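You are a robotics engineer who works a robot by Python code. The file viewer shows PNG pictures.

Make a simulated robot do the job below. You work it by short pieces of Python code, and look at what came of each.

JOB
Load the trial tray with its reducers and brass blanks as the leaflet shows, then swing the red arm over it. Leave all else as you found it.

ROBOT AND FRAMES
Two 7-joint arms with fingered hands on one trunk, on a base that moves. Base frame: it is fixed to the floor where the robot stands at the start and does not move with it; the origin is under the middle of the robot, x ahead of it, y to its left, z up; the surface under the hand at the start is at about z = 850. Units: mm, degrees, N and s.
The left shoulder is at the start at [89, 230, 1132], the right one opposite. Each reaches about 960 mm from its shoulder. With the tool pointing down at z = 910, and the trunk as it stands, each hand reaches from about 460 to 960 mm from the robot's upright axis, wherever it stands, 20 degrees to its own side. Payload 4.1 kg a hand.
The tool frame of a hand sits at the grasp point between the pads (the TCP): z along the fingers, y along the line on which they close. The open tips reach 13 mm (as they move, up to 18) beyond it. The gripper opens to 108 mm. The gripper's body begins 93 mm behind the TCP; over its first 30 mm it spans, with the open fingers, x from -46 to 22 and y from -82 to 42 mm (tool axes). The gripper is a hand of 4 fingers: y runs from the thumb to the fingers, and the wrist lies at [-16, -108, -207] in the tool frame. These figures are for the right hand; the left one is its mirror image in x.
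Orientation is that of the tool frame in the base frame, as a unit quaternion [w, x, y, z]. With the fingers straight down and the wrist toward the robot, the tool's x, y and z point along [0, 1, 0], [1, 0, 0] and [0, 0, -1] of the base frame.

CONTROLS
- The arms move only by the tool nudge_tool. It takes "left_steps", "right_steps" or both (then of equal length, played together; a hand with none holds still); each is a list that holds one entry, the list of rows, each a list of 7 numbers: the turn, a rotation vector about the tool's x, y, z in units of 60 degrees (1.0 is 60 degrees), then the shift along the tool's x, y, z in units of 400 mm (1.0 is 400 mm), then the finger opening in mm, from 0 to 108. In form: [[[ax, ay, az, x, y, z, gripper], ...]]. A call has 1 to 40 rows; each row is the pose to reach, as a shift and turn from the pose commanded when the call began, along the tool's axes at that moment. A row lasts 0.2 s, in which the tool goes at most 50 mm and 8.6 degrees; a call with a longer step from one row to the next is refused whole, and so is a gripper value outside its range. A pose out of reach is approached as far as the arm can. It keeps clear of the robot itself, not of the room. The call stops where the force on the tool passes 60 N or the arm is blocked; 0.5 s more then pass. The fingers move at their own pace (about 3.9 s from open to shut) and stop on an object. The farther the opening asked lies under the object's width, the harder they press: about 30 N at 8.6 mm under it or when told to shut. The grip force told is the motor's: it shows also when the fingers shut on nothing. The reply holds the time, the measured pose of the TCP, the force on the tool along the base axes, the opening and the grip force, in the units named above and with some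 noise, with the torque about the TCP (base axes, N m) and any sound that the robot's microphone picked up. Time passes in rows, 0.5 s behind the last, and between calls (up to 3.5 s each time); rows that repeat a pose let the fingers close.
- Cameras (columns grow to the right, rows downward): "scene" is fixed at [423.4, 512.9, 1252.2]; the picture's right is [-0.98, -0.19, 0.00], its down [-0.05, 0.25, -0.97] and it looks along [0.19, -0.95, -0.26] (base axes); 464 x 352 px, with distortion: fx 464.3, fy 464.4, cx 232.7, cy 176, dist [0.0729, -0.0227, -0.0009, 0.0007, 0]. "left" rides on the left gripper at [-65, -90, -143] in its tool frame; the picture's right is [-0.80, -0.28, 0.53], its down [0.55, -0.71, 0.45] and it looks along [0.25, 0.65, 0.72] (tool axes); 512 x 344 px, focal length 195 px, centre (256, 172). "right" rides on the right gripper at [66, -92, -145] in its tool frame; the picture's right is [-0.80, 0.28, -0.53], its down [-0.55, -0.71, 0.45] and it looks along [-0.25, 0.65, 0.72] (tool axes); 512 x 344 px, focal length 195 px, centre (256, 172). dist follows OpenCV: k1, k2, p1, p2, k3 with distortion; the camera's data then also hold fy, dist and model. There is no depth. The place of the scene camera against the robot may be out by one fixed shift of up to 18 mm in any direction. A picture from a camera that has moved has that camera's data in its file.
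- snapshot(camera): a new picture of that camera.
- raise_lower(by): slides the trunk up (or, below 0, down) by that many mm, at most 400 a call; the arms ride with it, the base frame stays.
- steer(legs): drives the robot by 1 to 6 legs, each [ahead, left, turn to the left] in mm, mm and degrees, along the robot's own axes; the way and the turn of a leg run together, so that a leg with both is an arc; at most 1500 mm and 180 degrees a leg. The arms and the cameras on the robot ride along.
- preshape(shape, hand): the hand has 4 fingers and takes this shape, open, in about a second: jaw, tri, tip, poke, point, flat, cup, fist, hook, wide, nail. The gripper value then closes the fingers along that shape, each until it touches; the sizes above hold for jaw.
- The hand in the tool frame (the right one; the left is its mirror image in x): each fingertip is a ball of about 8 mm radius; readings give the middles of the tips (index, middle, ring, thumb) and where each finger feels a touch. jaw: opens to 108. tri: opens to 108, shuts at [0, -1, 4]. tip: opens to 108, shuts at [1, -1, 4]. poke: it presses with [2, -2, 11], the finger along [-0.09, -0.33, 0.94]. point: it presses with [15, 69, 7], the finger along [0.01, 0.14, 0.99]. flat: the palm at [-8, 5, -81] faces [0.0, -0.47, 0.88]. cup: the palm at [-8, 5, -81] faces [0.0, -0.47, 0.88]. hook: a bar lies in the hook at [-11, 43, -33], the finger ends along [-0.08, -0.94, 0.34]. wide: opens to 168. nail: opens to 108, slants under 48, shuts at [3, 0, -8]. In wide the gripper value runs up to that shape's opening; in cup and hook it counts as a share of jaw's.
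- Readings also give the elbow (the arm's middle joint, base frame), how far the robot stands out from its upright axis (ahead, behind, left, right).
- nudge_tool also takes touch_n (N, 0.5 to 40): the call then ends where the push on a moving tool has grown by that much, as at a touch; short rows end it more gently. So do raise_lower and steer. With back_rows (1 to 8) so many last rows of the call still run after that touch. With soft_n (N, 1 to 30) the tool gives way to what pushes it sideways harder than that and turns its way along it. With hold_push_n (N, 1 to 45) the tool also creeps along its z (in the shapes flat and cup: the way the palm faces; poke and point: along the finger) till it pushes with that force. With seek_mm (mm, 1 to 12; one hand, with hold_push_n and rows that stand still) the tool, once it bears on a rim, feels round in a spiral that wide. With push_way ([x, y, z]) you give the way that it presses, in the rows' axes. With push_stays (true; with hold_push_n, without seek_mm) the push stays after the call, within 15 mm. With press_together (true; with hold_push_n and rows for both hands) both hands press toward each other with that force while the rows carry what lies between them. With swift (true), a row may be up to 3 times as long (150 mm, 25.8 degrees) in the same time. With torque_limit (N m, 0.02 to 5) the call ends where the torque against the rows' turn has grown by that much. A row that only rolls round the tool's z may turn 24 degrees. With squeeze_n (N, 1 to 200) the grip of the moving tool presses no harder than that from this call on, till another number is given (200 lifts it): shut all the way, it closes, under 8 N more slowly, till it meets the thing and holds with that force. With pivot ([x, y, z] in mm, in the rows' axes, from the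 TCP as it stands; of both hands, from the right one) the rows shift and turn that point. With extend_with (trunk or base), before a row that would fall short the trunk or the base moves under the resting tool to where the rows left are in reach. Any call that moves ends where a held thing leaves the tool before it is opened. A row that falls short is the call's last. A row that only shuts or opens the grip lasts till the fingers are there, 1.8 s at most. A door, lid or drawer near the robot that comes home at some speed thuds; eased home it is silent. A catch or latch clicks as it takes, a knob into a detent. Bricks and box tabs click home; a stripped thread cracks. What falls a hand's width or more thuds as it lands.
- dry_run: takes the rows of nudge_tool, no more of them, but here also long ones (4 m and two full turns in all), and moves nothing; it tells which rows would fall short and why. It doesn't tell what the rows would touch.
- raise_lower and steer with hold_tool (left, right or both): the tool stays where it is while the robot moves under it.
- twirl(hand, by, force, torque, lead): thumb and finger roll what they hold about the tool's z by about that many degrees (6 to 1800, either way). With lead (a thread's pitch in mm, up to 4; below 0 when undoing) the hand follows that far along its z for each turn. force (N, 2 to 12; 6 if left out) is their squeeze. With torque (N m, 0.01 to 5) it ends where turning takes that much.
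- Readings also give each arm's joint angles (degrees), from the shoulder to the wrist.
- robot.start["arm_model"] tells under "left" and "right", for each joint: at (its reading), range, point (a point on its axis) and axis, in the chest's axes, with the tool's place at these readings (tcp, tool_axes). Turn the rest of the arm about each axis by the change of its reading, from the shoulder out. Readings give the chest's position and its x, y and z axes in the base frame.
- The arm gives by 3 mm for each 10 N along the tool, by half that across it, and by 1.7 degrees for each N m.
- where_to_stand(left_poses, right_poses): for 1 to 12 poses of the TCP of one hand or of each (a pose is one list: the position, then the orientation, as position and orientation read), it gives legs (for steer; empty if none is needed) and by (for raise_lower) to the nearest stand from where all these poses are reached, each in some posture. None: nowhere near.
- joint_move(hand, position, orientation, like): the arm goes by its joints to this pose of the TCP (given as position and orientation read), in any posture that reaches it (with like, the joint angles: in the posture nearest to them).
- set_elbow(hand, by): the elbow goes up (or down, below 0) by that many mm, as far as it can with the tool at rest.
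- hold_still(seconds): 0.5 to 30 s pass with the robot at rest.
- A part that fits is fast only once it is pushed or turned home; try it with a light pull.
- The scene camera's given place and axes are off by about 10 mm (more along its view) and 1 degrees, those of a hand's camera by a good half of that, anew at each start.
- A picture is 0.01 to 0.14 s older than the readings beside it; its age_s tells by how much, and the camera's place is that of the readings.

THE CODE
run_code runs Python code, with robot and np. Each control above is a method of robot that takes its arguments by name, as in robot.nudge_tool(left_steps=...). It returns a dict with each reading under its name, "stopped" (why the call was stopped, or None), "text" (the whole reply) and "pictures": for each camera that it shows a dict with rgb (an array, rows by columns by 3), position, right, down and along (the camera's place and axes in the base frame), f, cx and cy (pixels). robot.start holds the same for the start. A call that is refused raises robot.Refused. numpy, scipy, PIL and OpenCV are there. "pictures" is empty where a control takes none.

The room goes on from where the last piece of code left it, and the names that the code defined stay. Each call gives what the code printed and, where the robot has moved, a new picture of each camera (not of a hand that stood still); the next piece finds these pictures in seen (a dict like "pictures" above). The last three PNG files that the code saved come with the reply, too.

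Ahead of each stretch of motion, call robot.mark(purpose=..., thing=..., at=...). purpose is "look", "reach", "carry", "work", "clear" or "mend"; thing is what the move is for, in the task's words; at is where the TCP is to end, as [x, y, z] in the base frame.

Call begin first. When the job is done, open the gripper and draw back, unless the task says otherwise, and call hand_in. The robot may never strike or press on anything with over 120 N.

Request:
begin()

```text
The code runs in /workdir/runs/start0.
time_s: 0.0
left_position: [653.5, -120.3, 1216.0]
left_orientation: [-0.001, 0.707, 0.707, 0.0]
left_contact_force: [0.1, -0.5, 0.0]
left_moment: [0.0, 0.02, -0.03]
left_finger_gap: 107.4
left_grip_force: 0.0
left_shape: jaw
left_fingertips: [[-8.9, 61.4, 3.7], [9.5, 62.8, 4.3], [28.4, 61.0, 0.4], [7.5, -61.1, 2.4]]
left_joint angles: [119.9, 25.0, -69.9, 55.1, -98.2, 90.8, -124.2]
left_elbow: [415.2, 195.9, 1328.7]
right_position: [380.9, -558.4, 1215.6]
right_orientation: [-0.001, 0.707, 0.707, 0.0]
right_contact_force: [-0.7, 0.1, -0.2]
right_moment: [-0.01, 0.01, -0.01]
right_finger_gap: 107.9
right_grip_force: 0.0
right_shape: jaw
right_fingertips: [[9.2, 61.6, 4.3], [-10.6, 62.0, 3.8], [-28.2, 62.3, 0.4], [-6.7, -61.1, 2.2]]
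right_joint angles: [-3.8, 92.3, 62.3, 113.2, 101.1, -108.6, 26.0]
right_elbow: [78.2, -622.2, 1142.1]
trunk travel left (down, up): [-607.0, 333.0]
robot x, y, heading: [-2.4, -1.3, 0.1]
stands out: [736.0, 289.0, 299.0, 692.0]
chest position: [2.8, -2.1, 1100.2]
chest axes: [[1.0, 0.0, -0.0032], [0.0, 1.0, 0.0026], [0.0032, -0.0026, 1.0]]
at 0 s; pictures: scene, right, left
```

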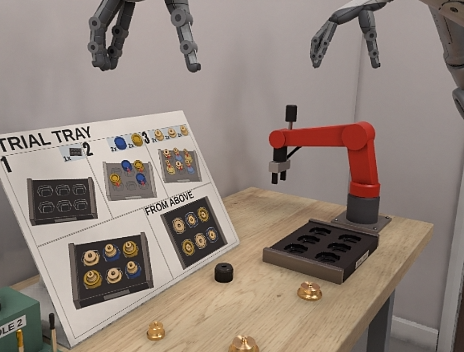

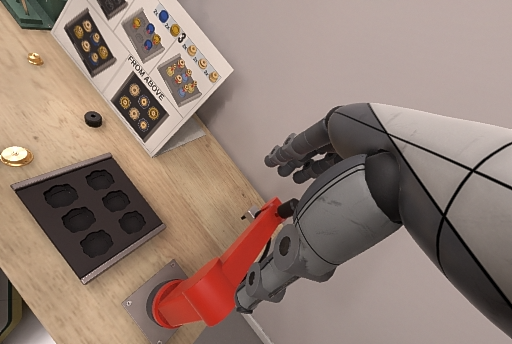

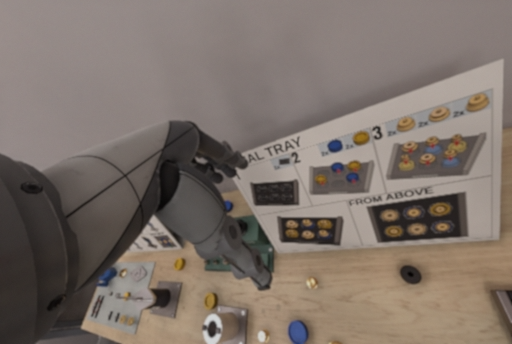

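```python
from PIL import Image
import cv2, json
st=robot.start
print(st.keys())
for k,p in st['pictures'].items():
    print(k,{a:(b if a!='rgb' else b.shape) for a,b in p.items()})
def up(p,name,box=None,s=3):
    im=Image.fromarray(p['rgb'] if isinstance(p,dict) else p)
    if box: im=im.crop(box)
    im=im.resize((int(im.width*s),int(im.height*s)),Image.LANCZOS); im.save(name)
up(st['pictures']['scene'],'a.png',s=3)
up(st['pictures']['left'],'b.png',s=3)
up(st['pictures']['right'],'c.png',s=3)
print(st['arm_model'])
```

```text
dict_keys(['stopped', 'text', 'time_s', 'left_position', 'left_orientation', 'left_contact_force', 'left_moment', 'left_finger_gap', 'left_grip_force', 'left_shape', 'left_fingertips', 'left_joint angles', 'left_elbow', 'right_position', 'right_orientation', 'right_contact_force', 'right_moment', 'right_finger_gap', 'right_grip_force', 'right_shape', 'right_fingertips', 'right_joint angles', 'right_elbow', 'trunk travel left (down, up)', 'robot x, y, heading', 'stands out', 'chest position', 'chest axes', 'pictures', 'arm_model'])
scene {'position': array([ 423.4,  512.9, 1252.2]), 'right': array([-0.981 , -0.1941,  0.    ]), 'down': array([-0.0503,  0.2544, -0.9658]), 'along': array([ 0.1875, -0.9474, -0.2593]), 'f': 464.3, 'cx': 232.7, 'cy': 176.0, 'fy': 464.4, 'dist': array([ 0.0729, -0.0227, -0.0009,  0.0007,  0.    ]), 'model': 'radial', 'age_s': 0.033, 'rgb': (352, 464, 3)}
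right {'position': array([ 289.6, -492.6, 1360.7]), 'right': array([ 0.2842, -0.7984,  0.531 ]), 'down': array([-0.705 , -0.5493, -0.4486]), 'along': array([ 0.6498, -0.2468, -0.7189]), 'f': 194.8, 'cx': 256.0, 'cy': 172.0, 'age_s': 0.045, 'rgb': (344, 512, 3)}
left {'position': array([ 564.8, -184.8, 1357.8]), 'right': array([-0.2842, -0.7964, -0.5339]), 'down': array([-0.7066,  0.5503, -0.4448]), 'along': array([ 0.6481,  0.2509, -0.7191]), 'f': 194.8, 'cx': 256.0, 'cy': 172.0, 'age_s': 0.043, 'rgb': (344, 512, 3)}
{'left': {'at': [119.94, 24.97, -69.87, 55.11, -98.21, 90.76, -124.21], 'range': [[-66.0, 170.0], [-23.0, 147.0], [-147.0, 147.0], [2.0, 144.0], [-164.0, 164.0], [-115.0, 115.0], [-172.0, 172.0]], 'point': [[66.5, 168.5, 0.1], [85.2, 232.6, 31.1], [183.7, 230.8, 90.3], [411.4, 195.2, 230.7], [481.1, 125.6, 280.1], [536.9, -96.4, 327.2], [570.2, -96.6, 283.5]], 'axis': [[0.0009, -0.9561, -0.293], [-0.5017, -0.2539, 0.8269], [-0.857, 0.0154, -0.5152], [0.5117, -0.0945, -0.854], [-0.4395, 0.8253, -0.3546], [0.6577, 0.5645, 0.4988], [-0.606, 0.0031, 0.7955]], 'slides': [False, False, False, False, False, False, False], 'tcp': [646.2, -113.5, 120.9], 'tool_axes': [[-0.0003, 1.0, -0.0041], [1.0, 0.0003, 0.0052], [0.0052, -0.0041, -1.0]]}, 'right': {'at': [-3.84, 92.32, 62.26, 113.18, 101.1, -108.62, 26.04], 'range': [[-66.0, 170.0], [-23.0, 147.0], [-147.0, 147.0], [2.0, 144.0], [-164.0, 164.0], [-115.0, 115.0], [-172.0, 172.0]], 'point': [[66.5, -162.8, 0.9], [65.0, -236.4, 1.2], [63.0, -351.1, 6.2], [74.8, -617.9, 44.8], [131.8, -602.3, 137.8], [263.2, -566.7, 327.8], [296.5, -566.9, 284.1]], 'axis': [[-0.001, -0.9546, 0.298], [-0.998, 0.02, 0.0607], [-0.0173, -0.9989, 0.0435], [-0.8546, 0.0374, 0.5179], [0.4839, 0.4191, 0.7682], [0.3494, -0.8974, 0.2695], [0.6059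, -0.003, -0.7955]], 'slides': [False, False, False, False, False, False, False], 'tcp': [372.5, -551.3, 121.4], 'tool_axes': [[-0.0001, 1.0, -0.0039], [1.0, 0.0001, 0.0051], [0.0051, -0.0039, -1.0]]}}
at 0 s; pictures: a.png, b.png, c.png
```

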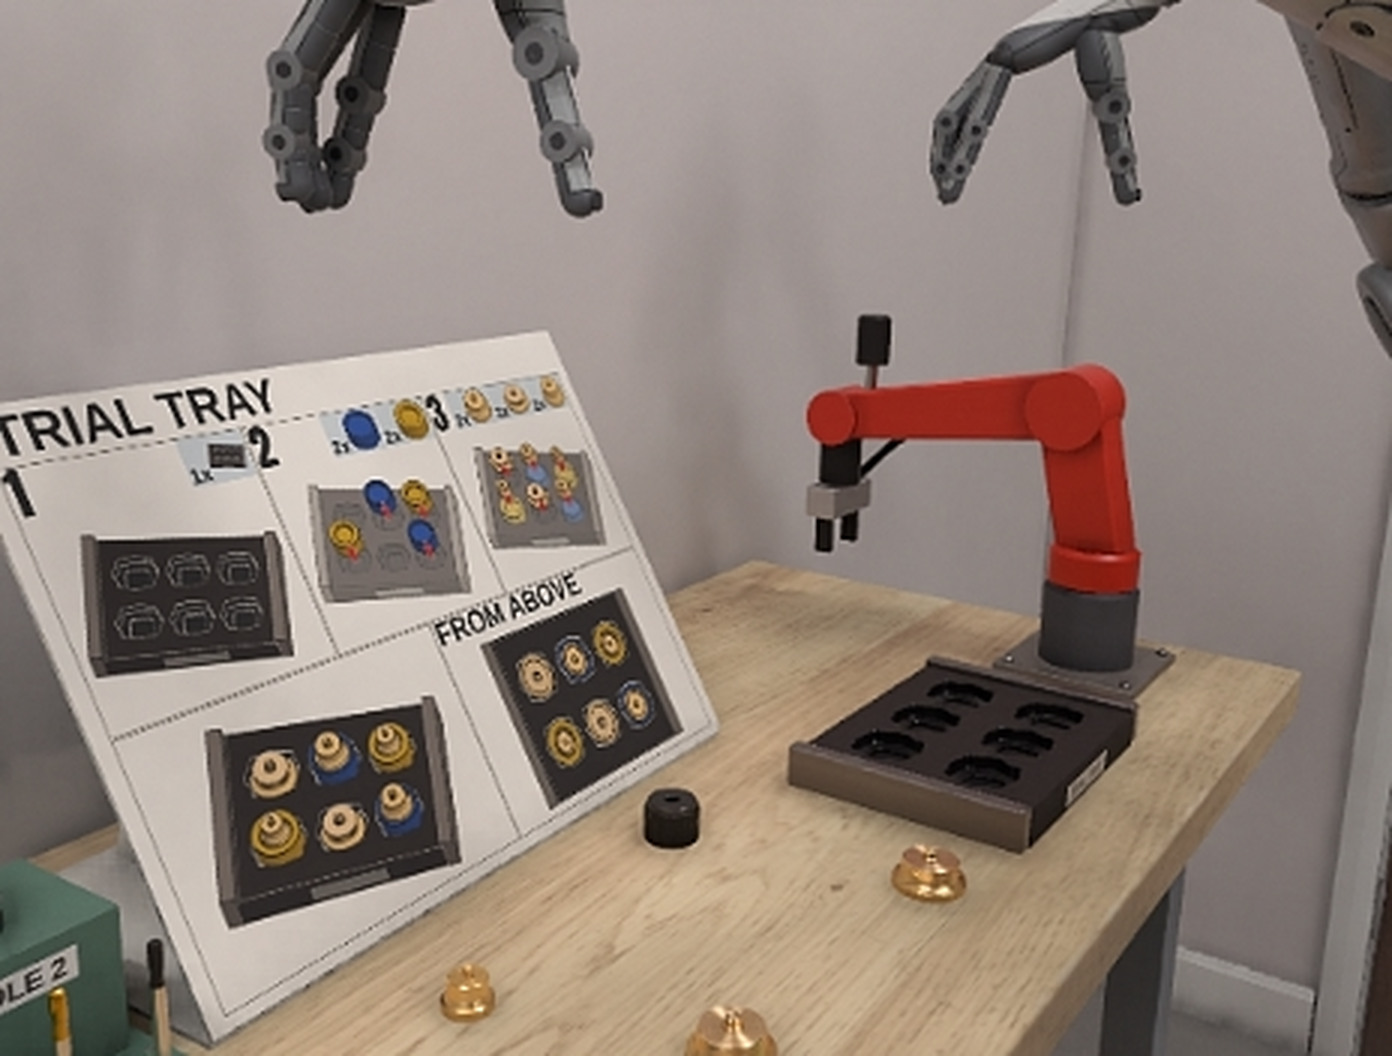

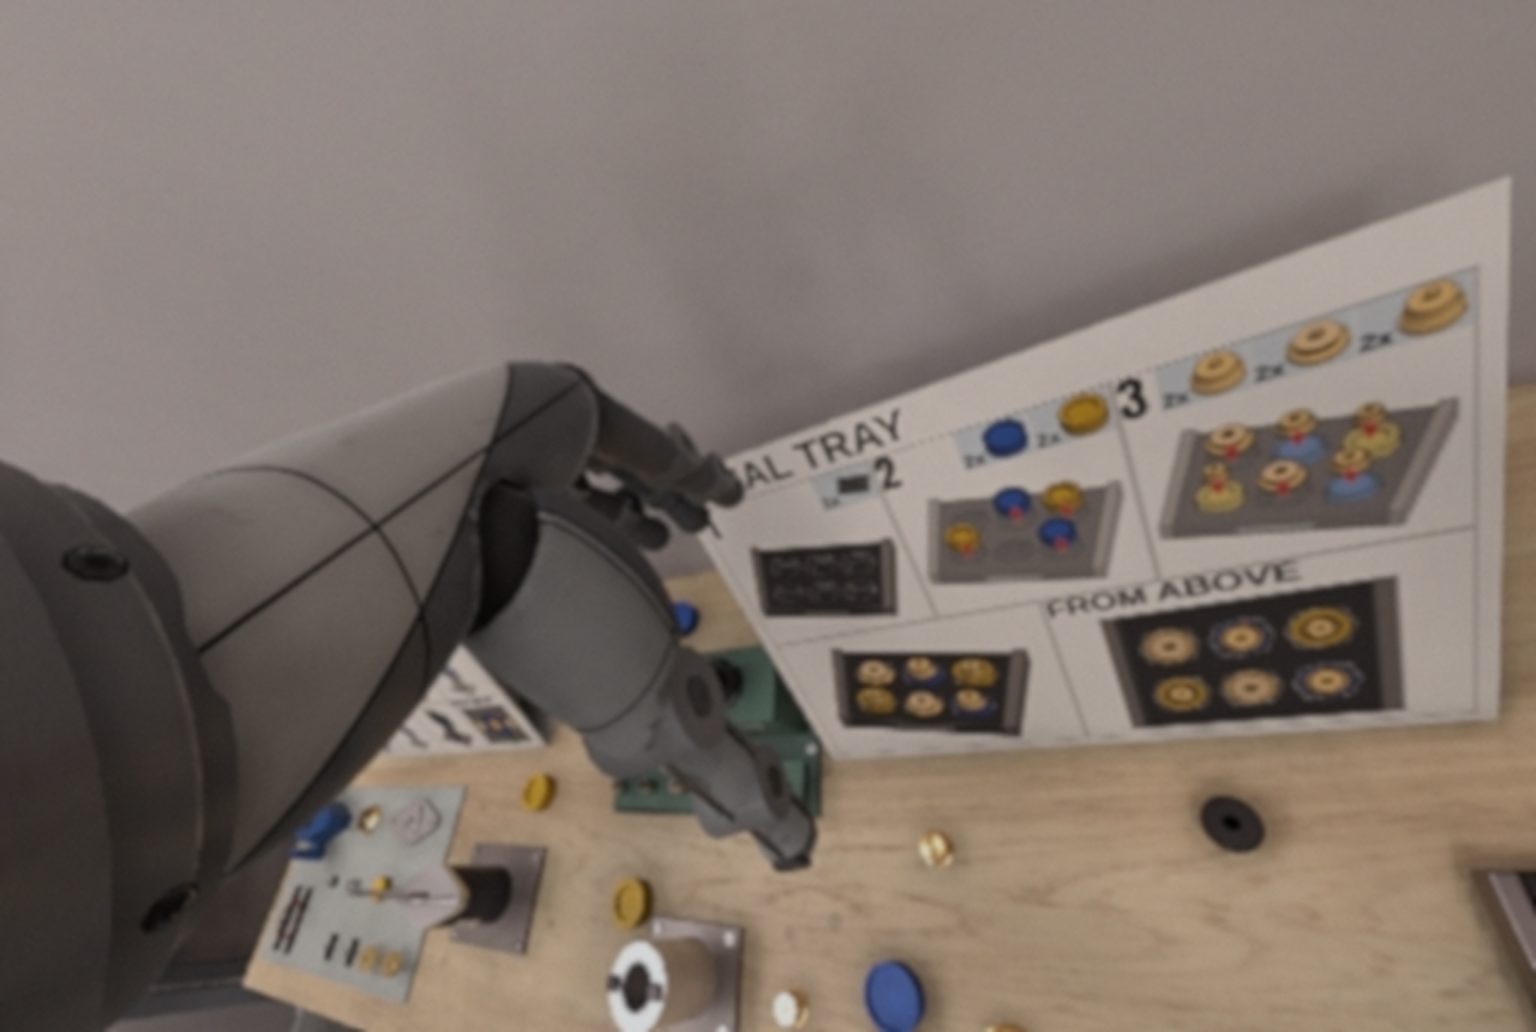

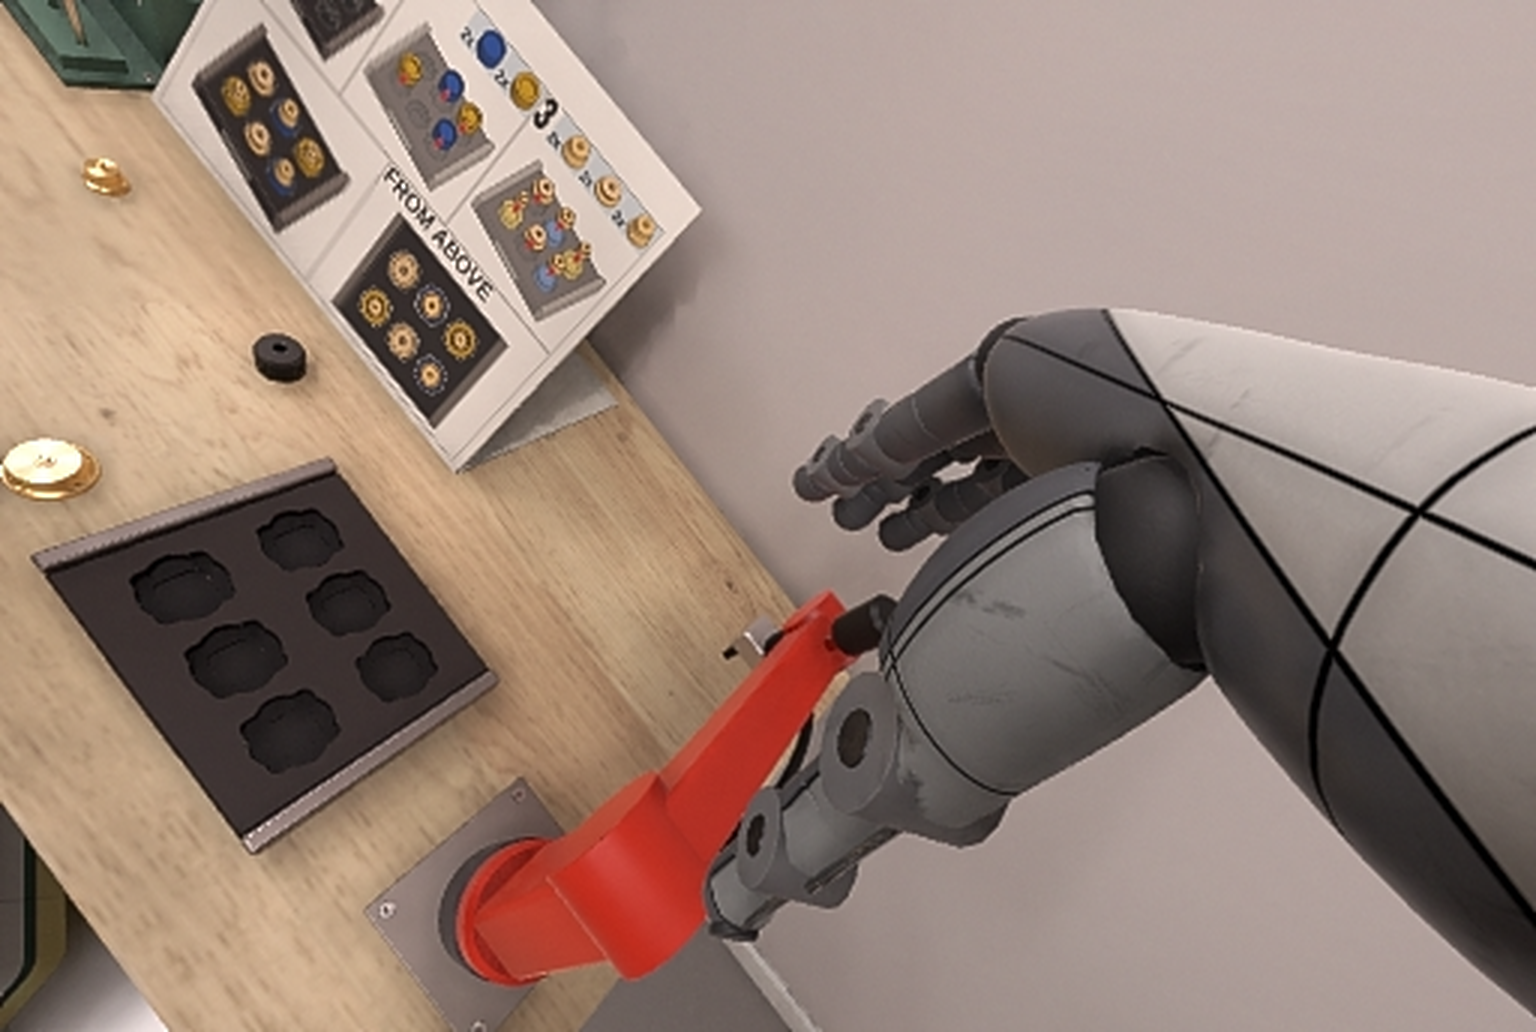

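```python
from scipy.spatial.transform import Rotation as R
def snap(cam,n=4):
    ps=[]
    for i in range(n):
        r=robot.snapshot(camera=cam)
        ps.append(r['pictures'][cam])
    p=dict(ps[-1]); p['rgb']=np.mean([q['rgb'].astype(float) for q in ps],0).round().astype(np.uint8)
    for k in ['position','right','down','along']:
        p[k]=np.mean([q[k] for q in ps],0)
    return p
def proj(p,X):
    X=np.asarray(X,float); d=X-p['position']
    z=d@p['along']; x=d@p['right']/z; y=d@p['down']/z
    if 'dist' in p and p['dist'] is not None:
        k1,k2,p1,p2,k3=p['dist']; r2=x*x+y*y; k=1+k1*r2+k2*r2**2+k3*r2**3
        x,y=x*k+2*p1*x*y+p2*(r2+2*x*x), y*k+p1*(r2+2*y*y)+2*p2*x*y
    u=np.stack([p['f']*x+p['cx'],p.get('fy',p['f'])*y+p['cy']],-1)
    u[z<=0]=-1e4
    return u
def ray(p,u,v):
    x=(u-p['cx'])/p['f']; y=(v-p['cy'])/p.get('fy',p['f'])
    if 'dist' in p and p['dist'] is not None:
        K=np.array([[p['f'],0,p['cx']],[0,p.get('fy',p['f']),p['cy']],[0,0,1]])
        x,y=cv2.undistortPoints(np.array([[[u,v]]],float),K,np.array(p['dist'])).ravel()
    d=p['along']+x*p['right']+y*p['down']; return d/np.linalg.norm(d)
def onz(p,u,v,z=850):
    d=ray(p,u,v); return p['position']+d*(z-p['position'][2])/d[2]
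def tri(obs):
    A=np.zeros((3,3));b=np.zeros(3)
    for p,u,v in obs:
        d=ray(p,u,v); M=np.eye(3)-np.outer(d,d); A+=M; b+=M@p['position']
    X=np.linalg.solve(A,b)
    return X,[np.round(proj(p,X[None])[0]-[u,v],1) for p,u,v in obs]
def ortho(p,xr,yr,z=850,s=1.5,name=None,grid=50):
    xs=np.arange(xr[1],xr[0],-1/s); ys=np.arange(yr[1],yr[0],-1/s)
    X,Y=np.meshgrid(xs,ys,indexing='ij')
    U=proj(p,np.stack([X,Y,np.full_like(X,z)],-1)).astype(np.float32)
    im=cv2.remap(p['rgb'],U[...,0],U[...,1],cv2.INTER_CUBIC)
    if grid:
        im=np.ascontiguousarray(im); ov=im.copy()
        for x in range(int(np.ceil(xr[0]/grid))*grid,int(xr[1])+1,grid):
            r=int(round((xr[1]-x)*s)); cv2.line(ov,(0,r),(im.shape[1],r),(0,255,255),1); cv2.putText(im,str(x),(2,r-2),0,0.4,(0,255,0),1);cv2.putText(ov,str(x),(2,r-2),0,0.4,(0,255,0),1)
        for y in range(int(np.ceil(yr[0]/grid))*grid,int(yr[1])+1,grid):
            c=int(round((yr[1]-y)*s)); cv2.line(ov,(c,0),(c,im.shape[0]),(0,255,255),1); cv2.putText(im,str(y),(c+2,12),0,0.4,(0,255,0),1);cv2.putText(ov,str(y),(c+2,12),0,0.4,(0,255,0),1)
        im=cv2.addWeighted(im,0.75,ov,0.25,0)
    if name: Image.fromarray(im).save(name)
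    return im
S0=snap('scene',8);L0=snap('left',8);R0=snap('right',8)
print(robot.snapshot(camera='scene')['text'])
ortho(L0,(200,900),(-500,900),s=1.1,name='a.png')
ortho(R0,(150,900),(-900,200),s=1.3,name='b.png')
up(S0,'c.png',(0,100,250,352),5)
```

```text
taken
at 0 s; pictures: a.png, b.png, c.png
```

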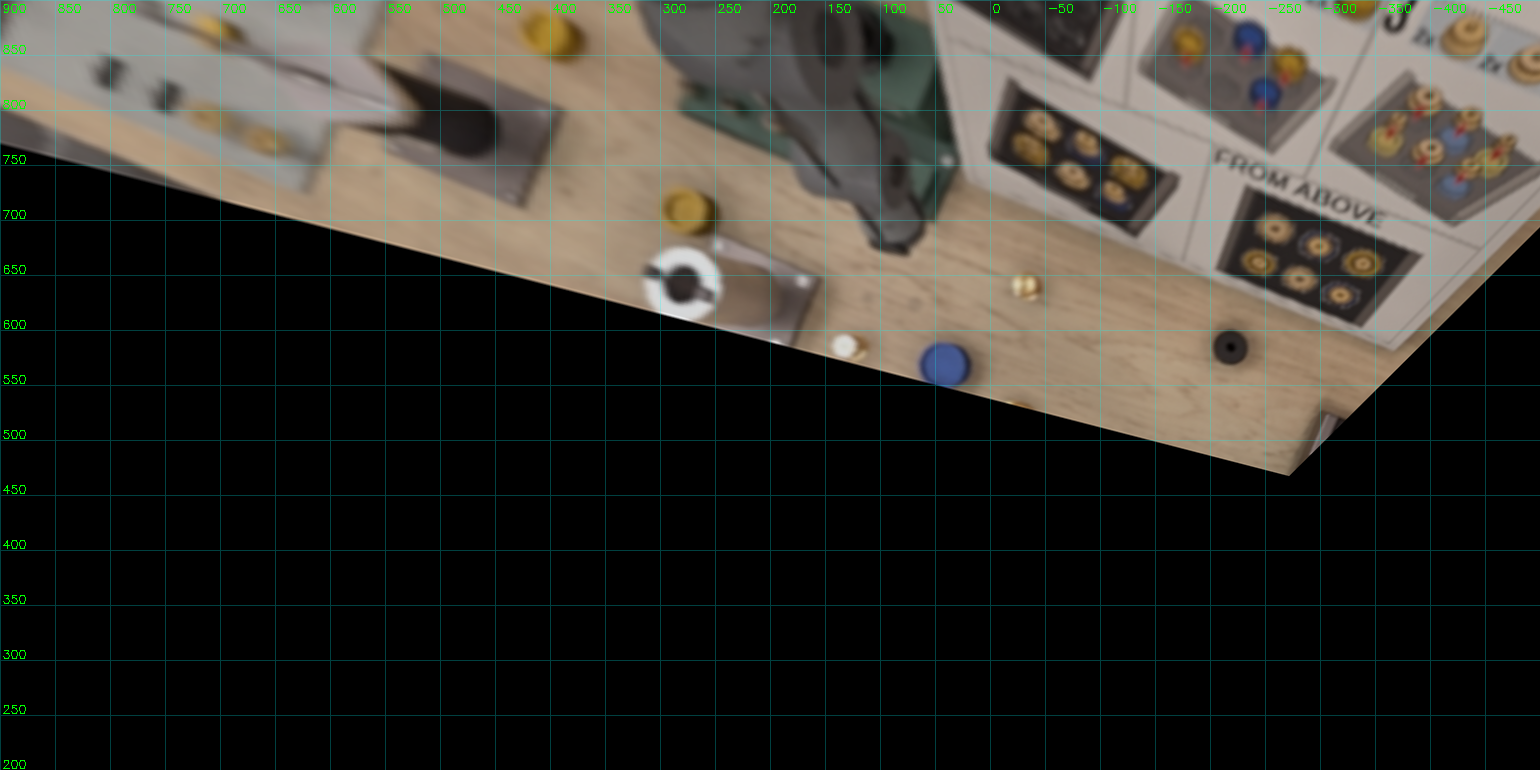

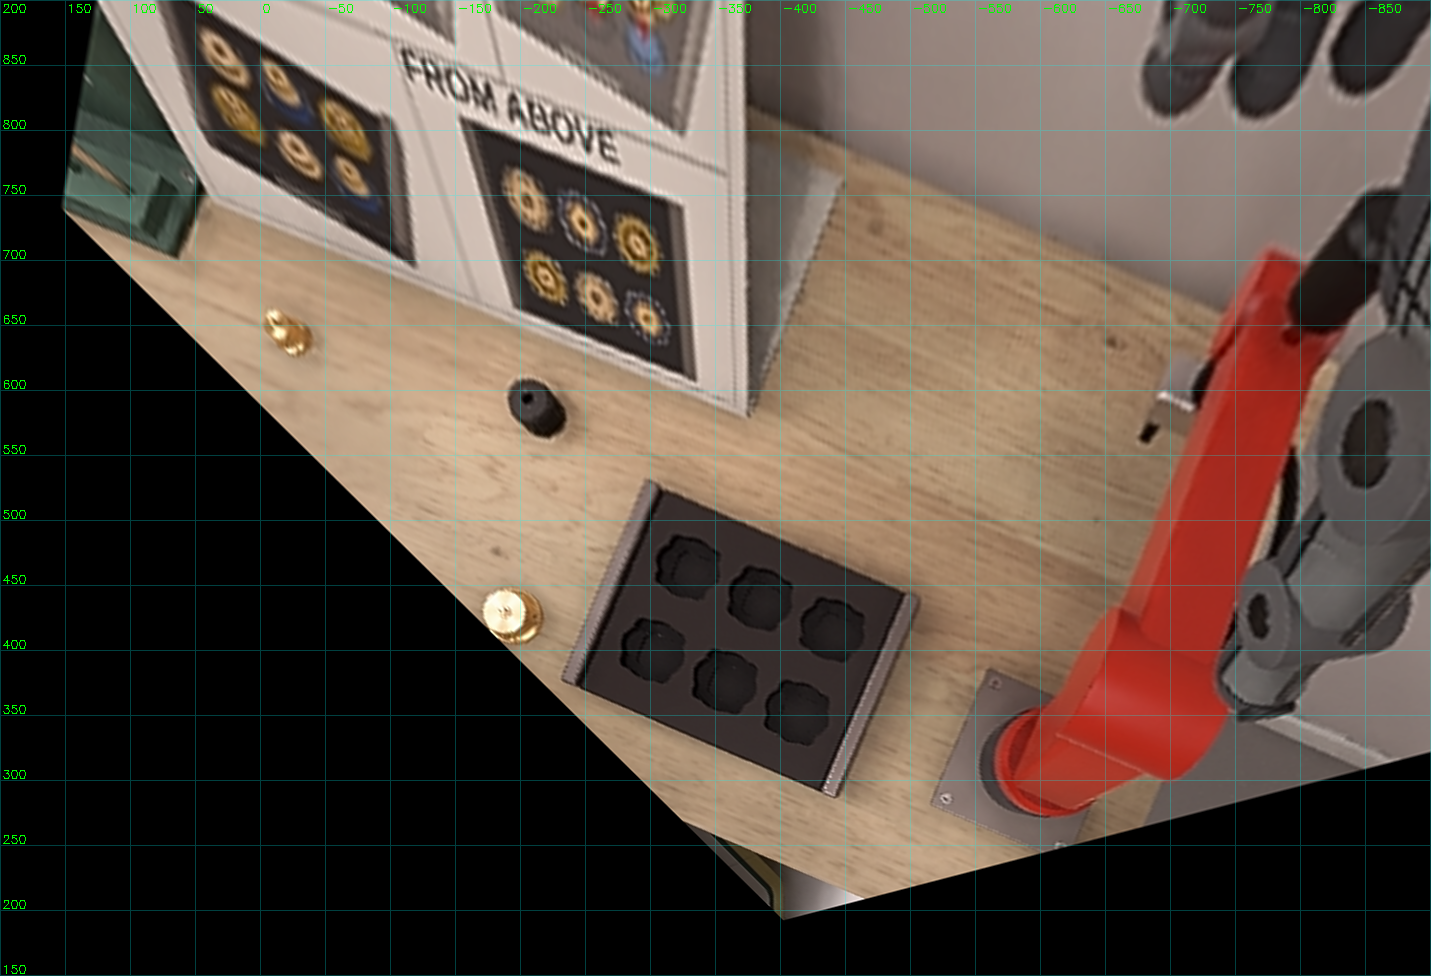

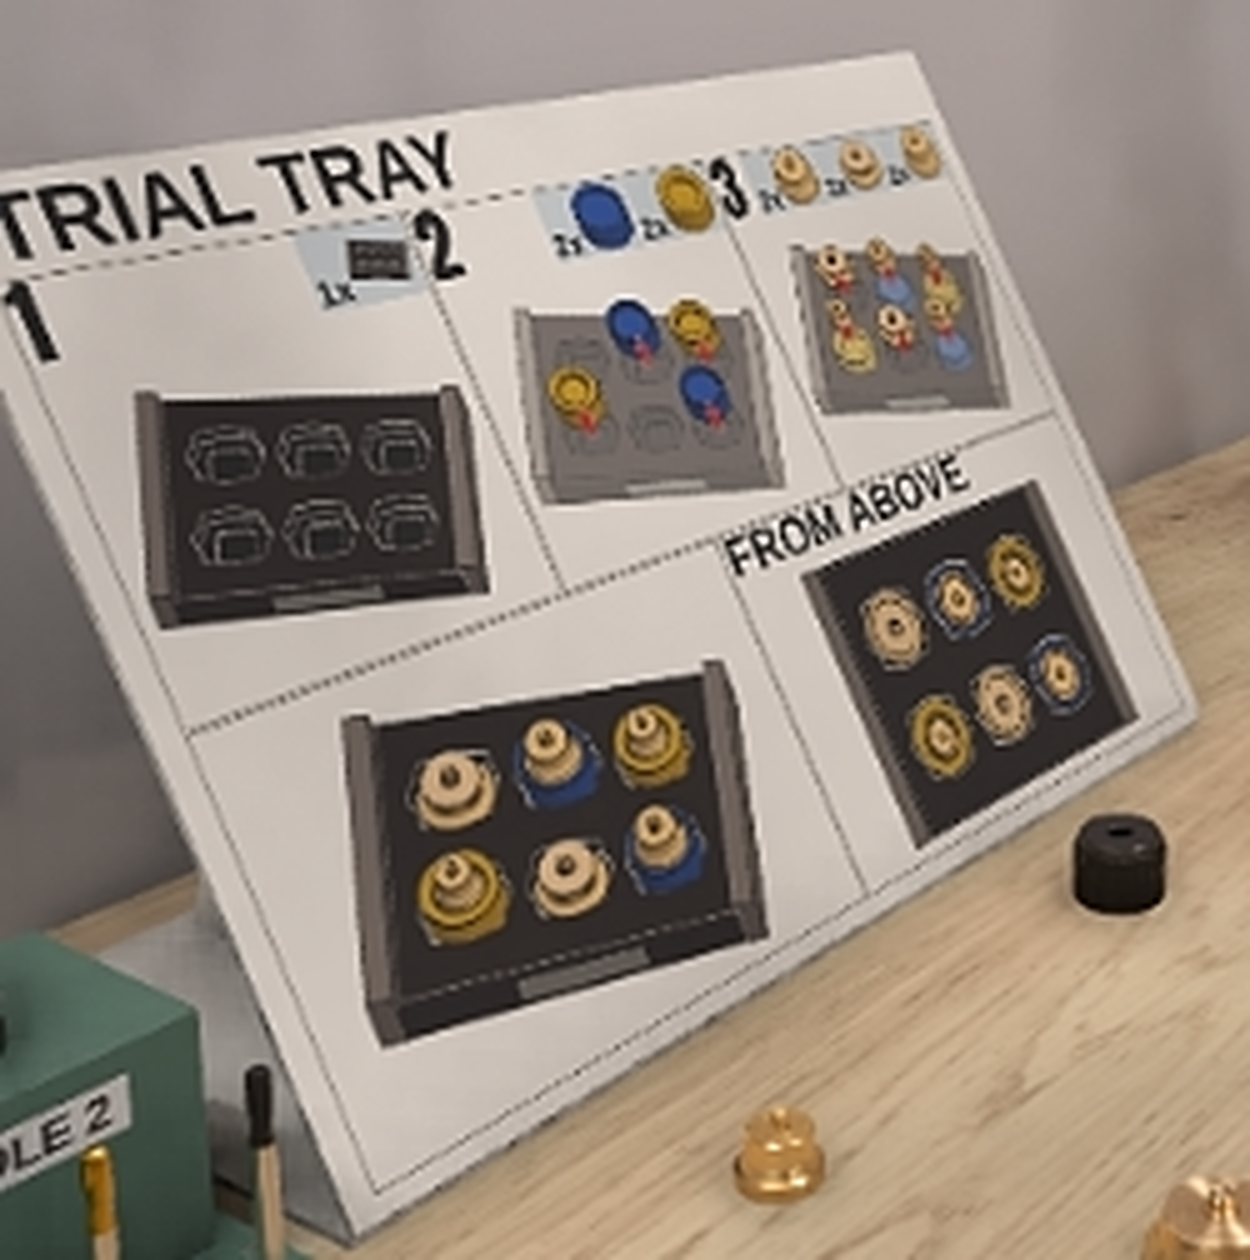

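```python
ortho(L0,(400,1400),(-300,1100),s=1.1,name='a.png')
up(L0,'b.png',(70,170,350,344),5.5)
# leaflet plane
c1,_=tri([(S0,548/3,332/3),(L0,1511/3,176/3),(R0,702/3,209/3)]);print(c1,_)
c2,_=tri([(S0,719/3,733/3),(L0,1499/3,718/3),(R0,456/3,470/3)]);print(c2,_)
c3,_=tri([(S0,213/3,1043/3),(L0,833/3,758/3),(R0,153/3,97/3)]);print(c3,_)
print(tri([(S0,672/3,798/3),(L0,1233/3,823/3),(R0,283/3,348/3)]))
print(tri([(S0,467/3,968/3),(L0,932/3,848/3),(R0,103/3,163/3)]))
def plane(p,o,ex,ey,w,h,s):
    a,b=np.meshgrid(np.arange(0,w,1/s),np.arange(0,h,1/s))
    X=o+a[...,None]*ex+b[...,None]*ey
    U=proj(p,X).astype(np.float32)
    return cv2.remap(p['rgb'],U[...,0],U[...,1],cv2.INTER_LANCZOS4)
ex=(c2-c3);w=np.linalg.norm(ex);ex/=w;ey=c2-c1;h=np.linalg.norm(ey);ey/=h
Image.fromarray(plane(S0,c1-ex*w,ex,ey,w,h,3.5)).save('c.png')
```

```text
[ 716.93904209 -426.97496191 1122.81828052] [array([-0.1,  4. ]), array([ 11.4, -15. ]), array([-3.8, -1.5])]
[ 581.0693462  -371.72402161  858.09575629] [array([1.2, 2.5]), array([ 4.2, -2.3]), array([-0.9, -2. ])]
[734.69194792  17.58651727 866.39457847] [array([4.6, 1.7]), array([-1.6, -1.2]), array([ 0.9, -0.2])]
(array([ 581.77804491, -221.21734243,  881.67193791]), [array([1.4, 2.5]), array([ 2.5, -0.6]), array([-0.1, -2.4])])
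(array([637.81195825, -38.1220643 , 879.81560105]), [array([3.6, 1.6]), array([-1.1, -0.6]), array([ 1.7, -0.7])])
at 0 s; pictures: a.png, b.png, c.png
```

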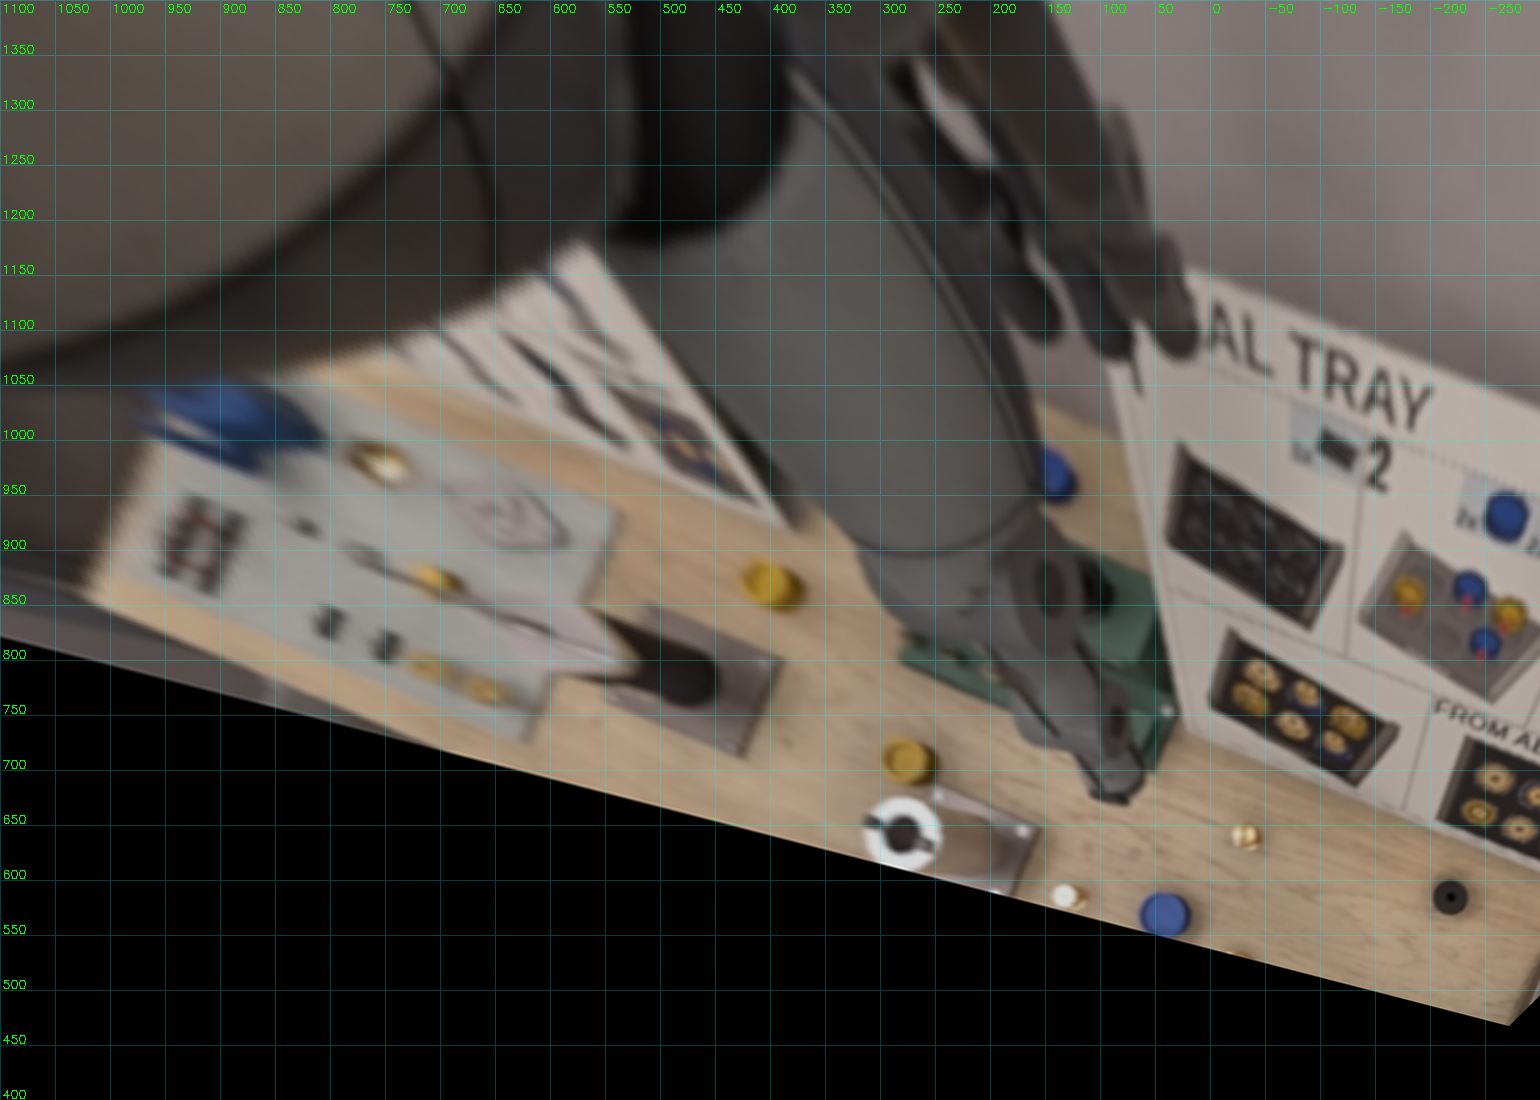

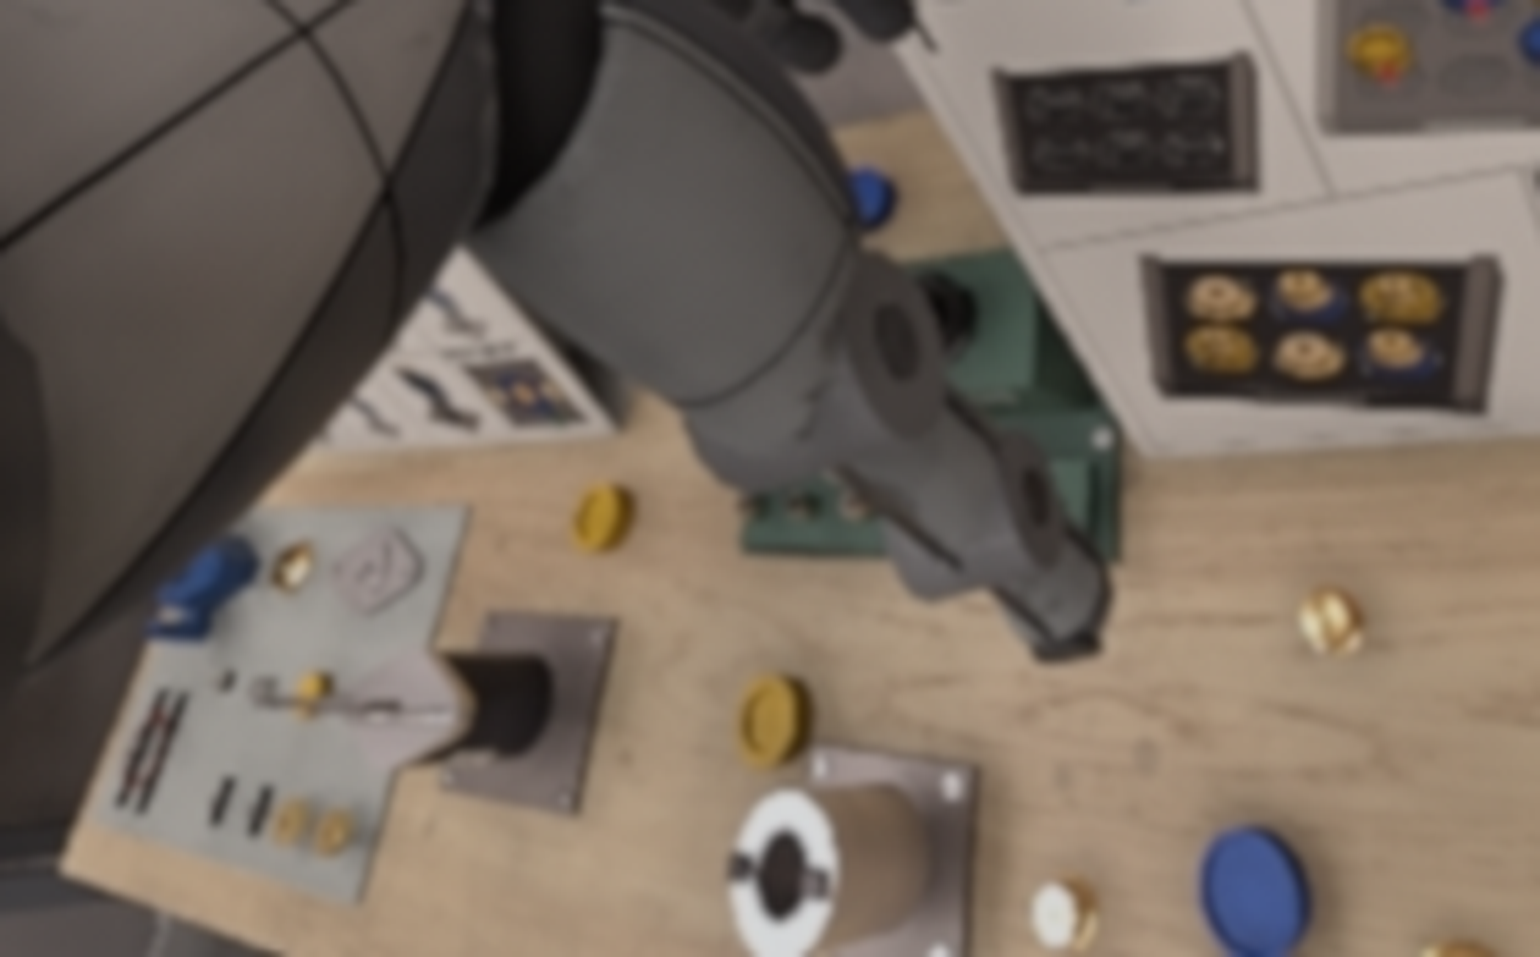

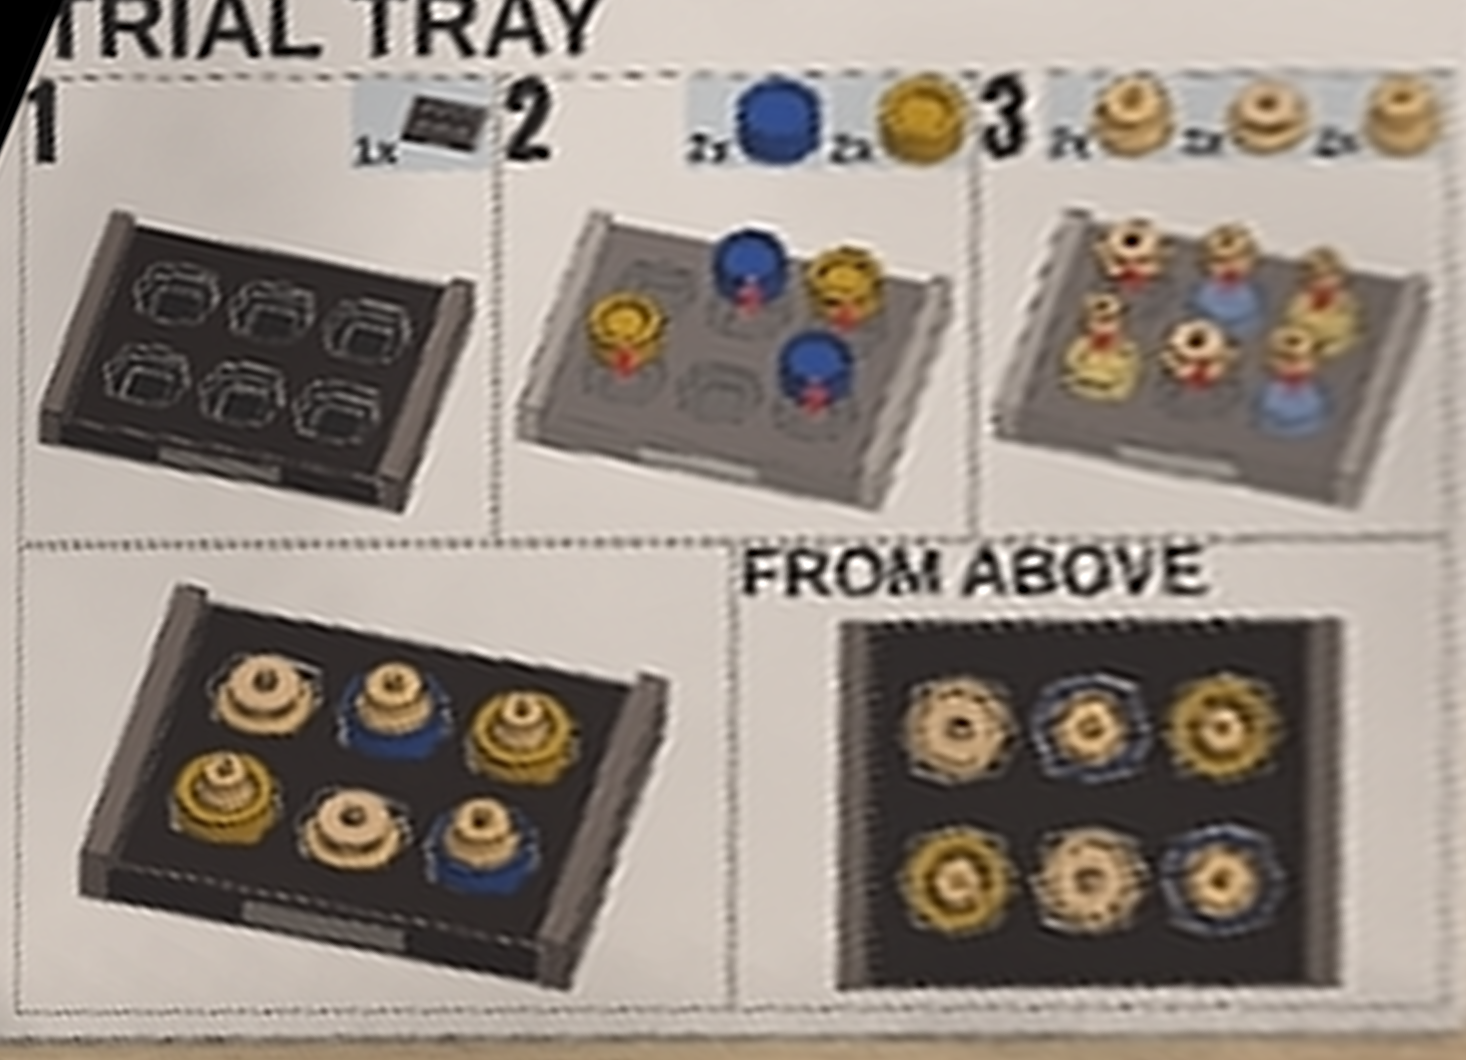

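```python
def Rd(yaw,pitch=0,roll=0):
    # tool down; yaw about base z (deg); pitch>0 leans the fingers outward (along tool y)
    M=np.array([[0,1,0],[1,0,0],[0,0,-1.]]).T
    return R.from_euler('z',yaw,degrees=True)*R.from_matrix(M)*R.from_euler('x',-pitch,degrees=True)*R.from_euler('y',roll,degrees=True)
def q2R(q): return R.from_quat([q[1],q[2],q[3],q[0]])
def R2q(r): q=r.as_quat(); return [float(q[3]),float(q[0]),float(q[1]),float(q[2])]
last=dict(st)
def pose(h): return np.array(last[h+'_position'],float),q2R(last[h+'_orientation'])
def row(p0,R0_,p,Rr,g):
    return [float(v) for v in list((R0_.inv()*Rr).as_rotvec(degrees=True)/60)+list(R0_.inv().apply(np.array(p)-p0)/400)+[g]]
def dry(h,poses):
    p0,r0=pose(h)
    rows=[row(p0,r0,p,r,60) for p,r in poses]
    return robot.dry_run(**{h+'_steps':[rows]})['text']
for nm,P,y in [('blueA',(567,41,870),-20),('yelA',(705,268,870),0),('yelB',(860,385,870),10),('blueB',(960,135,870),-5),('tray',(355,-418,890),-60),('tray2',(455,-335,890),-60),('tray3',(410,-442,890),-60)]:
    print(nm,dry('left',[((P[0],P[1],1050),Rd(y)),(P,Rd(y))]))
LP=[[567,41,870]+R2q(Rd(-20)),[705,268,870]+R2q(Rd(0)),[860,385,870]+R2q(Rd(10)),[965,135,870]+R2q(Rd(-5)),[965,135,1000]+R2q(Rd(-5)),[355,-418,890]+R2q(Rd(-60)),[410,-442,890]+R2q(Rd(-60)),[425,-195,870]+R2q(Rd(-45))]
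print(robot.where_to_stand(left_poses=LP)['text'])
# red arm
print(tri([(S0,874/3,316/3),(R0,885/3,618/3)]))
print(tri([(S0,823/3,550/3),(R0,727/3,655/3)]))
print(tri([(S0,1126/3,685/3),(R0,388/3,909/3)]),tri([(S0,1010/3,659/3),(R0,518/3,795/3)]))
print(tri([(S0,790/3,747/3),(R0,330/3,459/3)]),tri([(S0,1022/3,811/3),(R0,32/3,556/3)]),tri([(S0,1139/3,702/3),(R0,252/3,854/3)]),tri([(S0,932/3,657/3),(R0,499/3,680/3)]))
```

```text
blueA every row is in reach
left fingertips at the last pose, as now bent (base frame): [[621.0, 13.0, 867.0], [628.0, 31.0, 867.0], [634.0, 48.0, 871.0], [512.0, 70.0, 869.0]]
yelA every row is in reach
left fingertips at the last pose, as now bent (base frame): [[765.0, 260.0, 867.0], [766.0, 279.0, 867.0], [766.0, 297.0, 871.0], [643.0, 276.0, 868.0]]
yelB every row is in reach
left fingertips at the last pose, as now bent (base frame): [[921.0, 388.0, 867.0], [919.0, 407.0, 867.0], [916.0, 425.0, 871.0], [798.0, 383.0, 869.0]]
blueB left hand would fall short: row 1, 2 (row 1: joint 7 at its end (1 is at the shoulder); short by 110.0 mm and 1.0 degrees; no clear posture reaches the last pose from here; it does with the base 100.0 mm ahead and 0.0 to the left; with extend_with the robot looks for a place from which the rows are in reach)
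left fingertips at the last pose, as now bent (base frame): [[1019.0, 122.0, 867.0], [1022.0, 141.0, 867.0], [1024.0, 159.0, 871.0], [899.0, 149.0, 869.0]]
tray left hand would fall short: row 1, 2 (row 1: the arm would meet the robot's body; short by 78.0 mm and 10.0 degrees; no clear posture reaches the last pose from here; it does with the base -71.0 mm ahead and -71.0 to the left; it does with the tool turned by [-14.0, 4.0, 0.0] degrees about the base axes; with extend_with the robot looks for a place from which the rows are in reach)
left fingertips at the last pose, as now bent (base frame): [[377.0, -474.0, 887.0], [394.0, -465.0, 887.0], [410.0, -456.0, 891.0], [330.0, -360.0, 889.0]]
tray2 every row is in reach
left fingertips at the last pose, as now bent (base frame): [[477.0, -391.0, 887.0], [494.0, -382.0, 887.0], [510.0, -373.0, 891.0], [430.0, -277.0, 889.0]]
tray3 left hand would fall short: row 1, 2 (row 1: the arm would meet the robot's body; short by 96.0 mm and 13.0 degrees; no clear posture reaches the last pose from here; it does with the base -71.0 mm ahead and -71.0 to the left; it does with the tool turned by [-14.0, 4.0, 0.0] degrees about the base axes; with extend_with the robot looks for a place from which the rows are in reach)
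left fingertips at the last pose, as now bent (base frame): [[432.0, -498.0, 887.0], [449.0, -489.0, 887.0], [465.0, -480.0, 891.0], [385.0, -384.0, 889.0]]
legs: [[75.0, 75.0, 0.0], [0.0, 0.0, -30.0]]
by: 0.0
(array([ 503.38728178, -673.19882747, 1116.13441501]), [array([1.6, 1.5]), array([ 1.7, -2.4])])
(array([ 537.73327304, -661.05917645,  913.04850791]), [array([2.4, 1.5]), array([ 1.5, -2.4])])
(array([ 292.41035333, -528.87402938,  860.58713234]), [array([2.9, 0.3]), array([ 2.6, -3.5])]) (array([ 377.83507733, -565.46230027,  860.8863501 ]), [array([2.3, 0.6]), array([ 1.7, -2.4])])
(array([ 521.37207868, -311.30735817,  881.8032566 ]), [array([2.6, 1.4]), array([ 1.8, -1.8])]) (array([ 377.62795968, -249.95879371,  882.88639203]), [array([3.5, 0.8]), array([ 3.9, -2.5])]) (array([ 292.76747616, -446.67595377,  879.66109097]), [array([3.1, 0.3]), array([ 3.4, -3.7])]) (array([ 437.76816888, -507.94811595,  878.3887573 ]), [array([2.4, 0.9]), array([ 1.7, -2.2])])
at 0 s; pictures: scene
```

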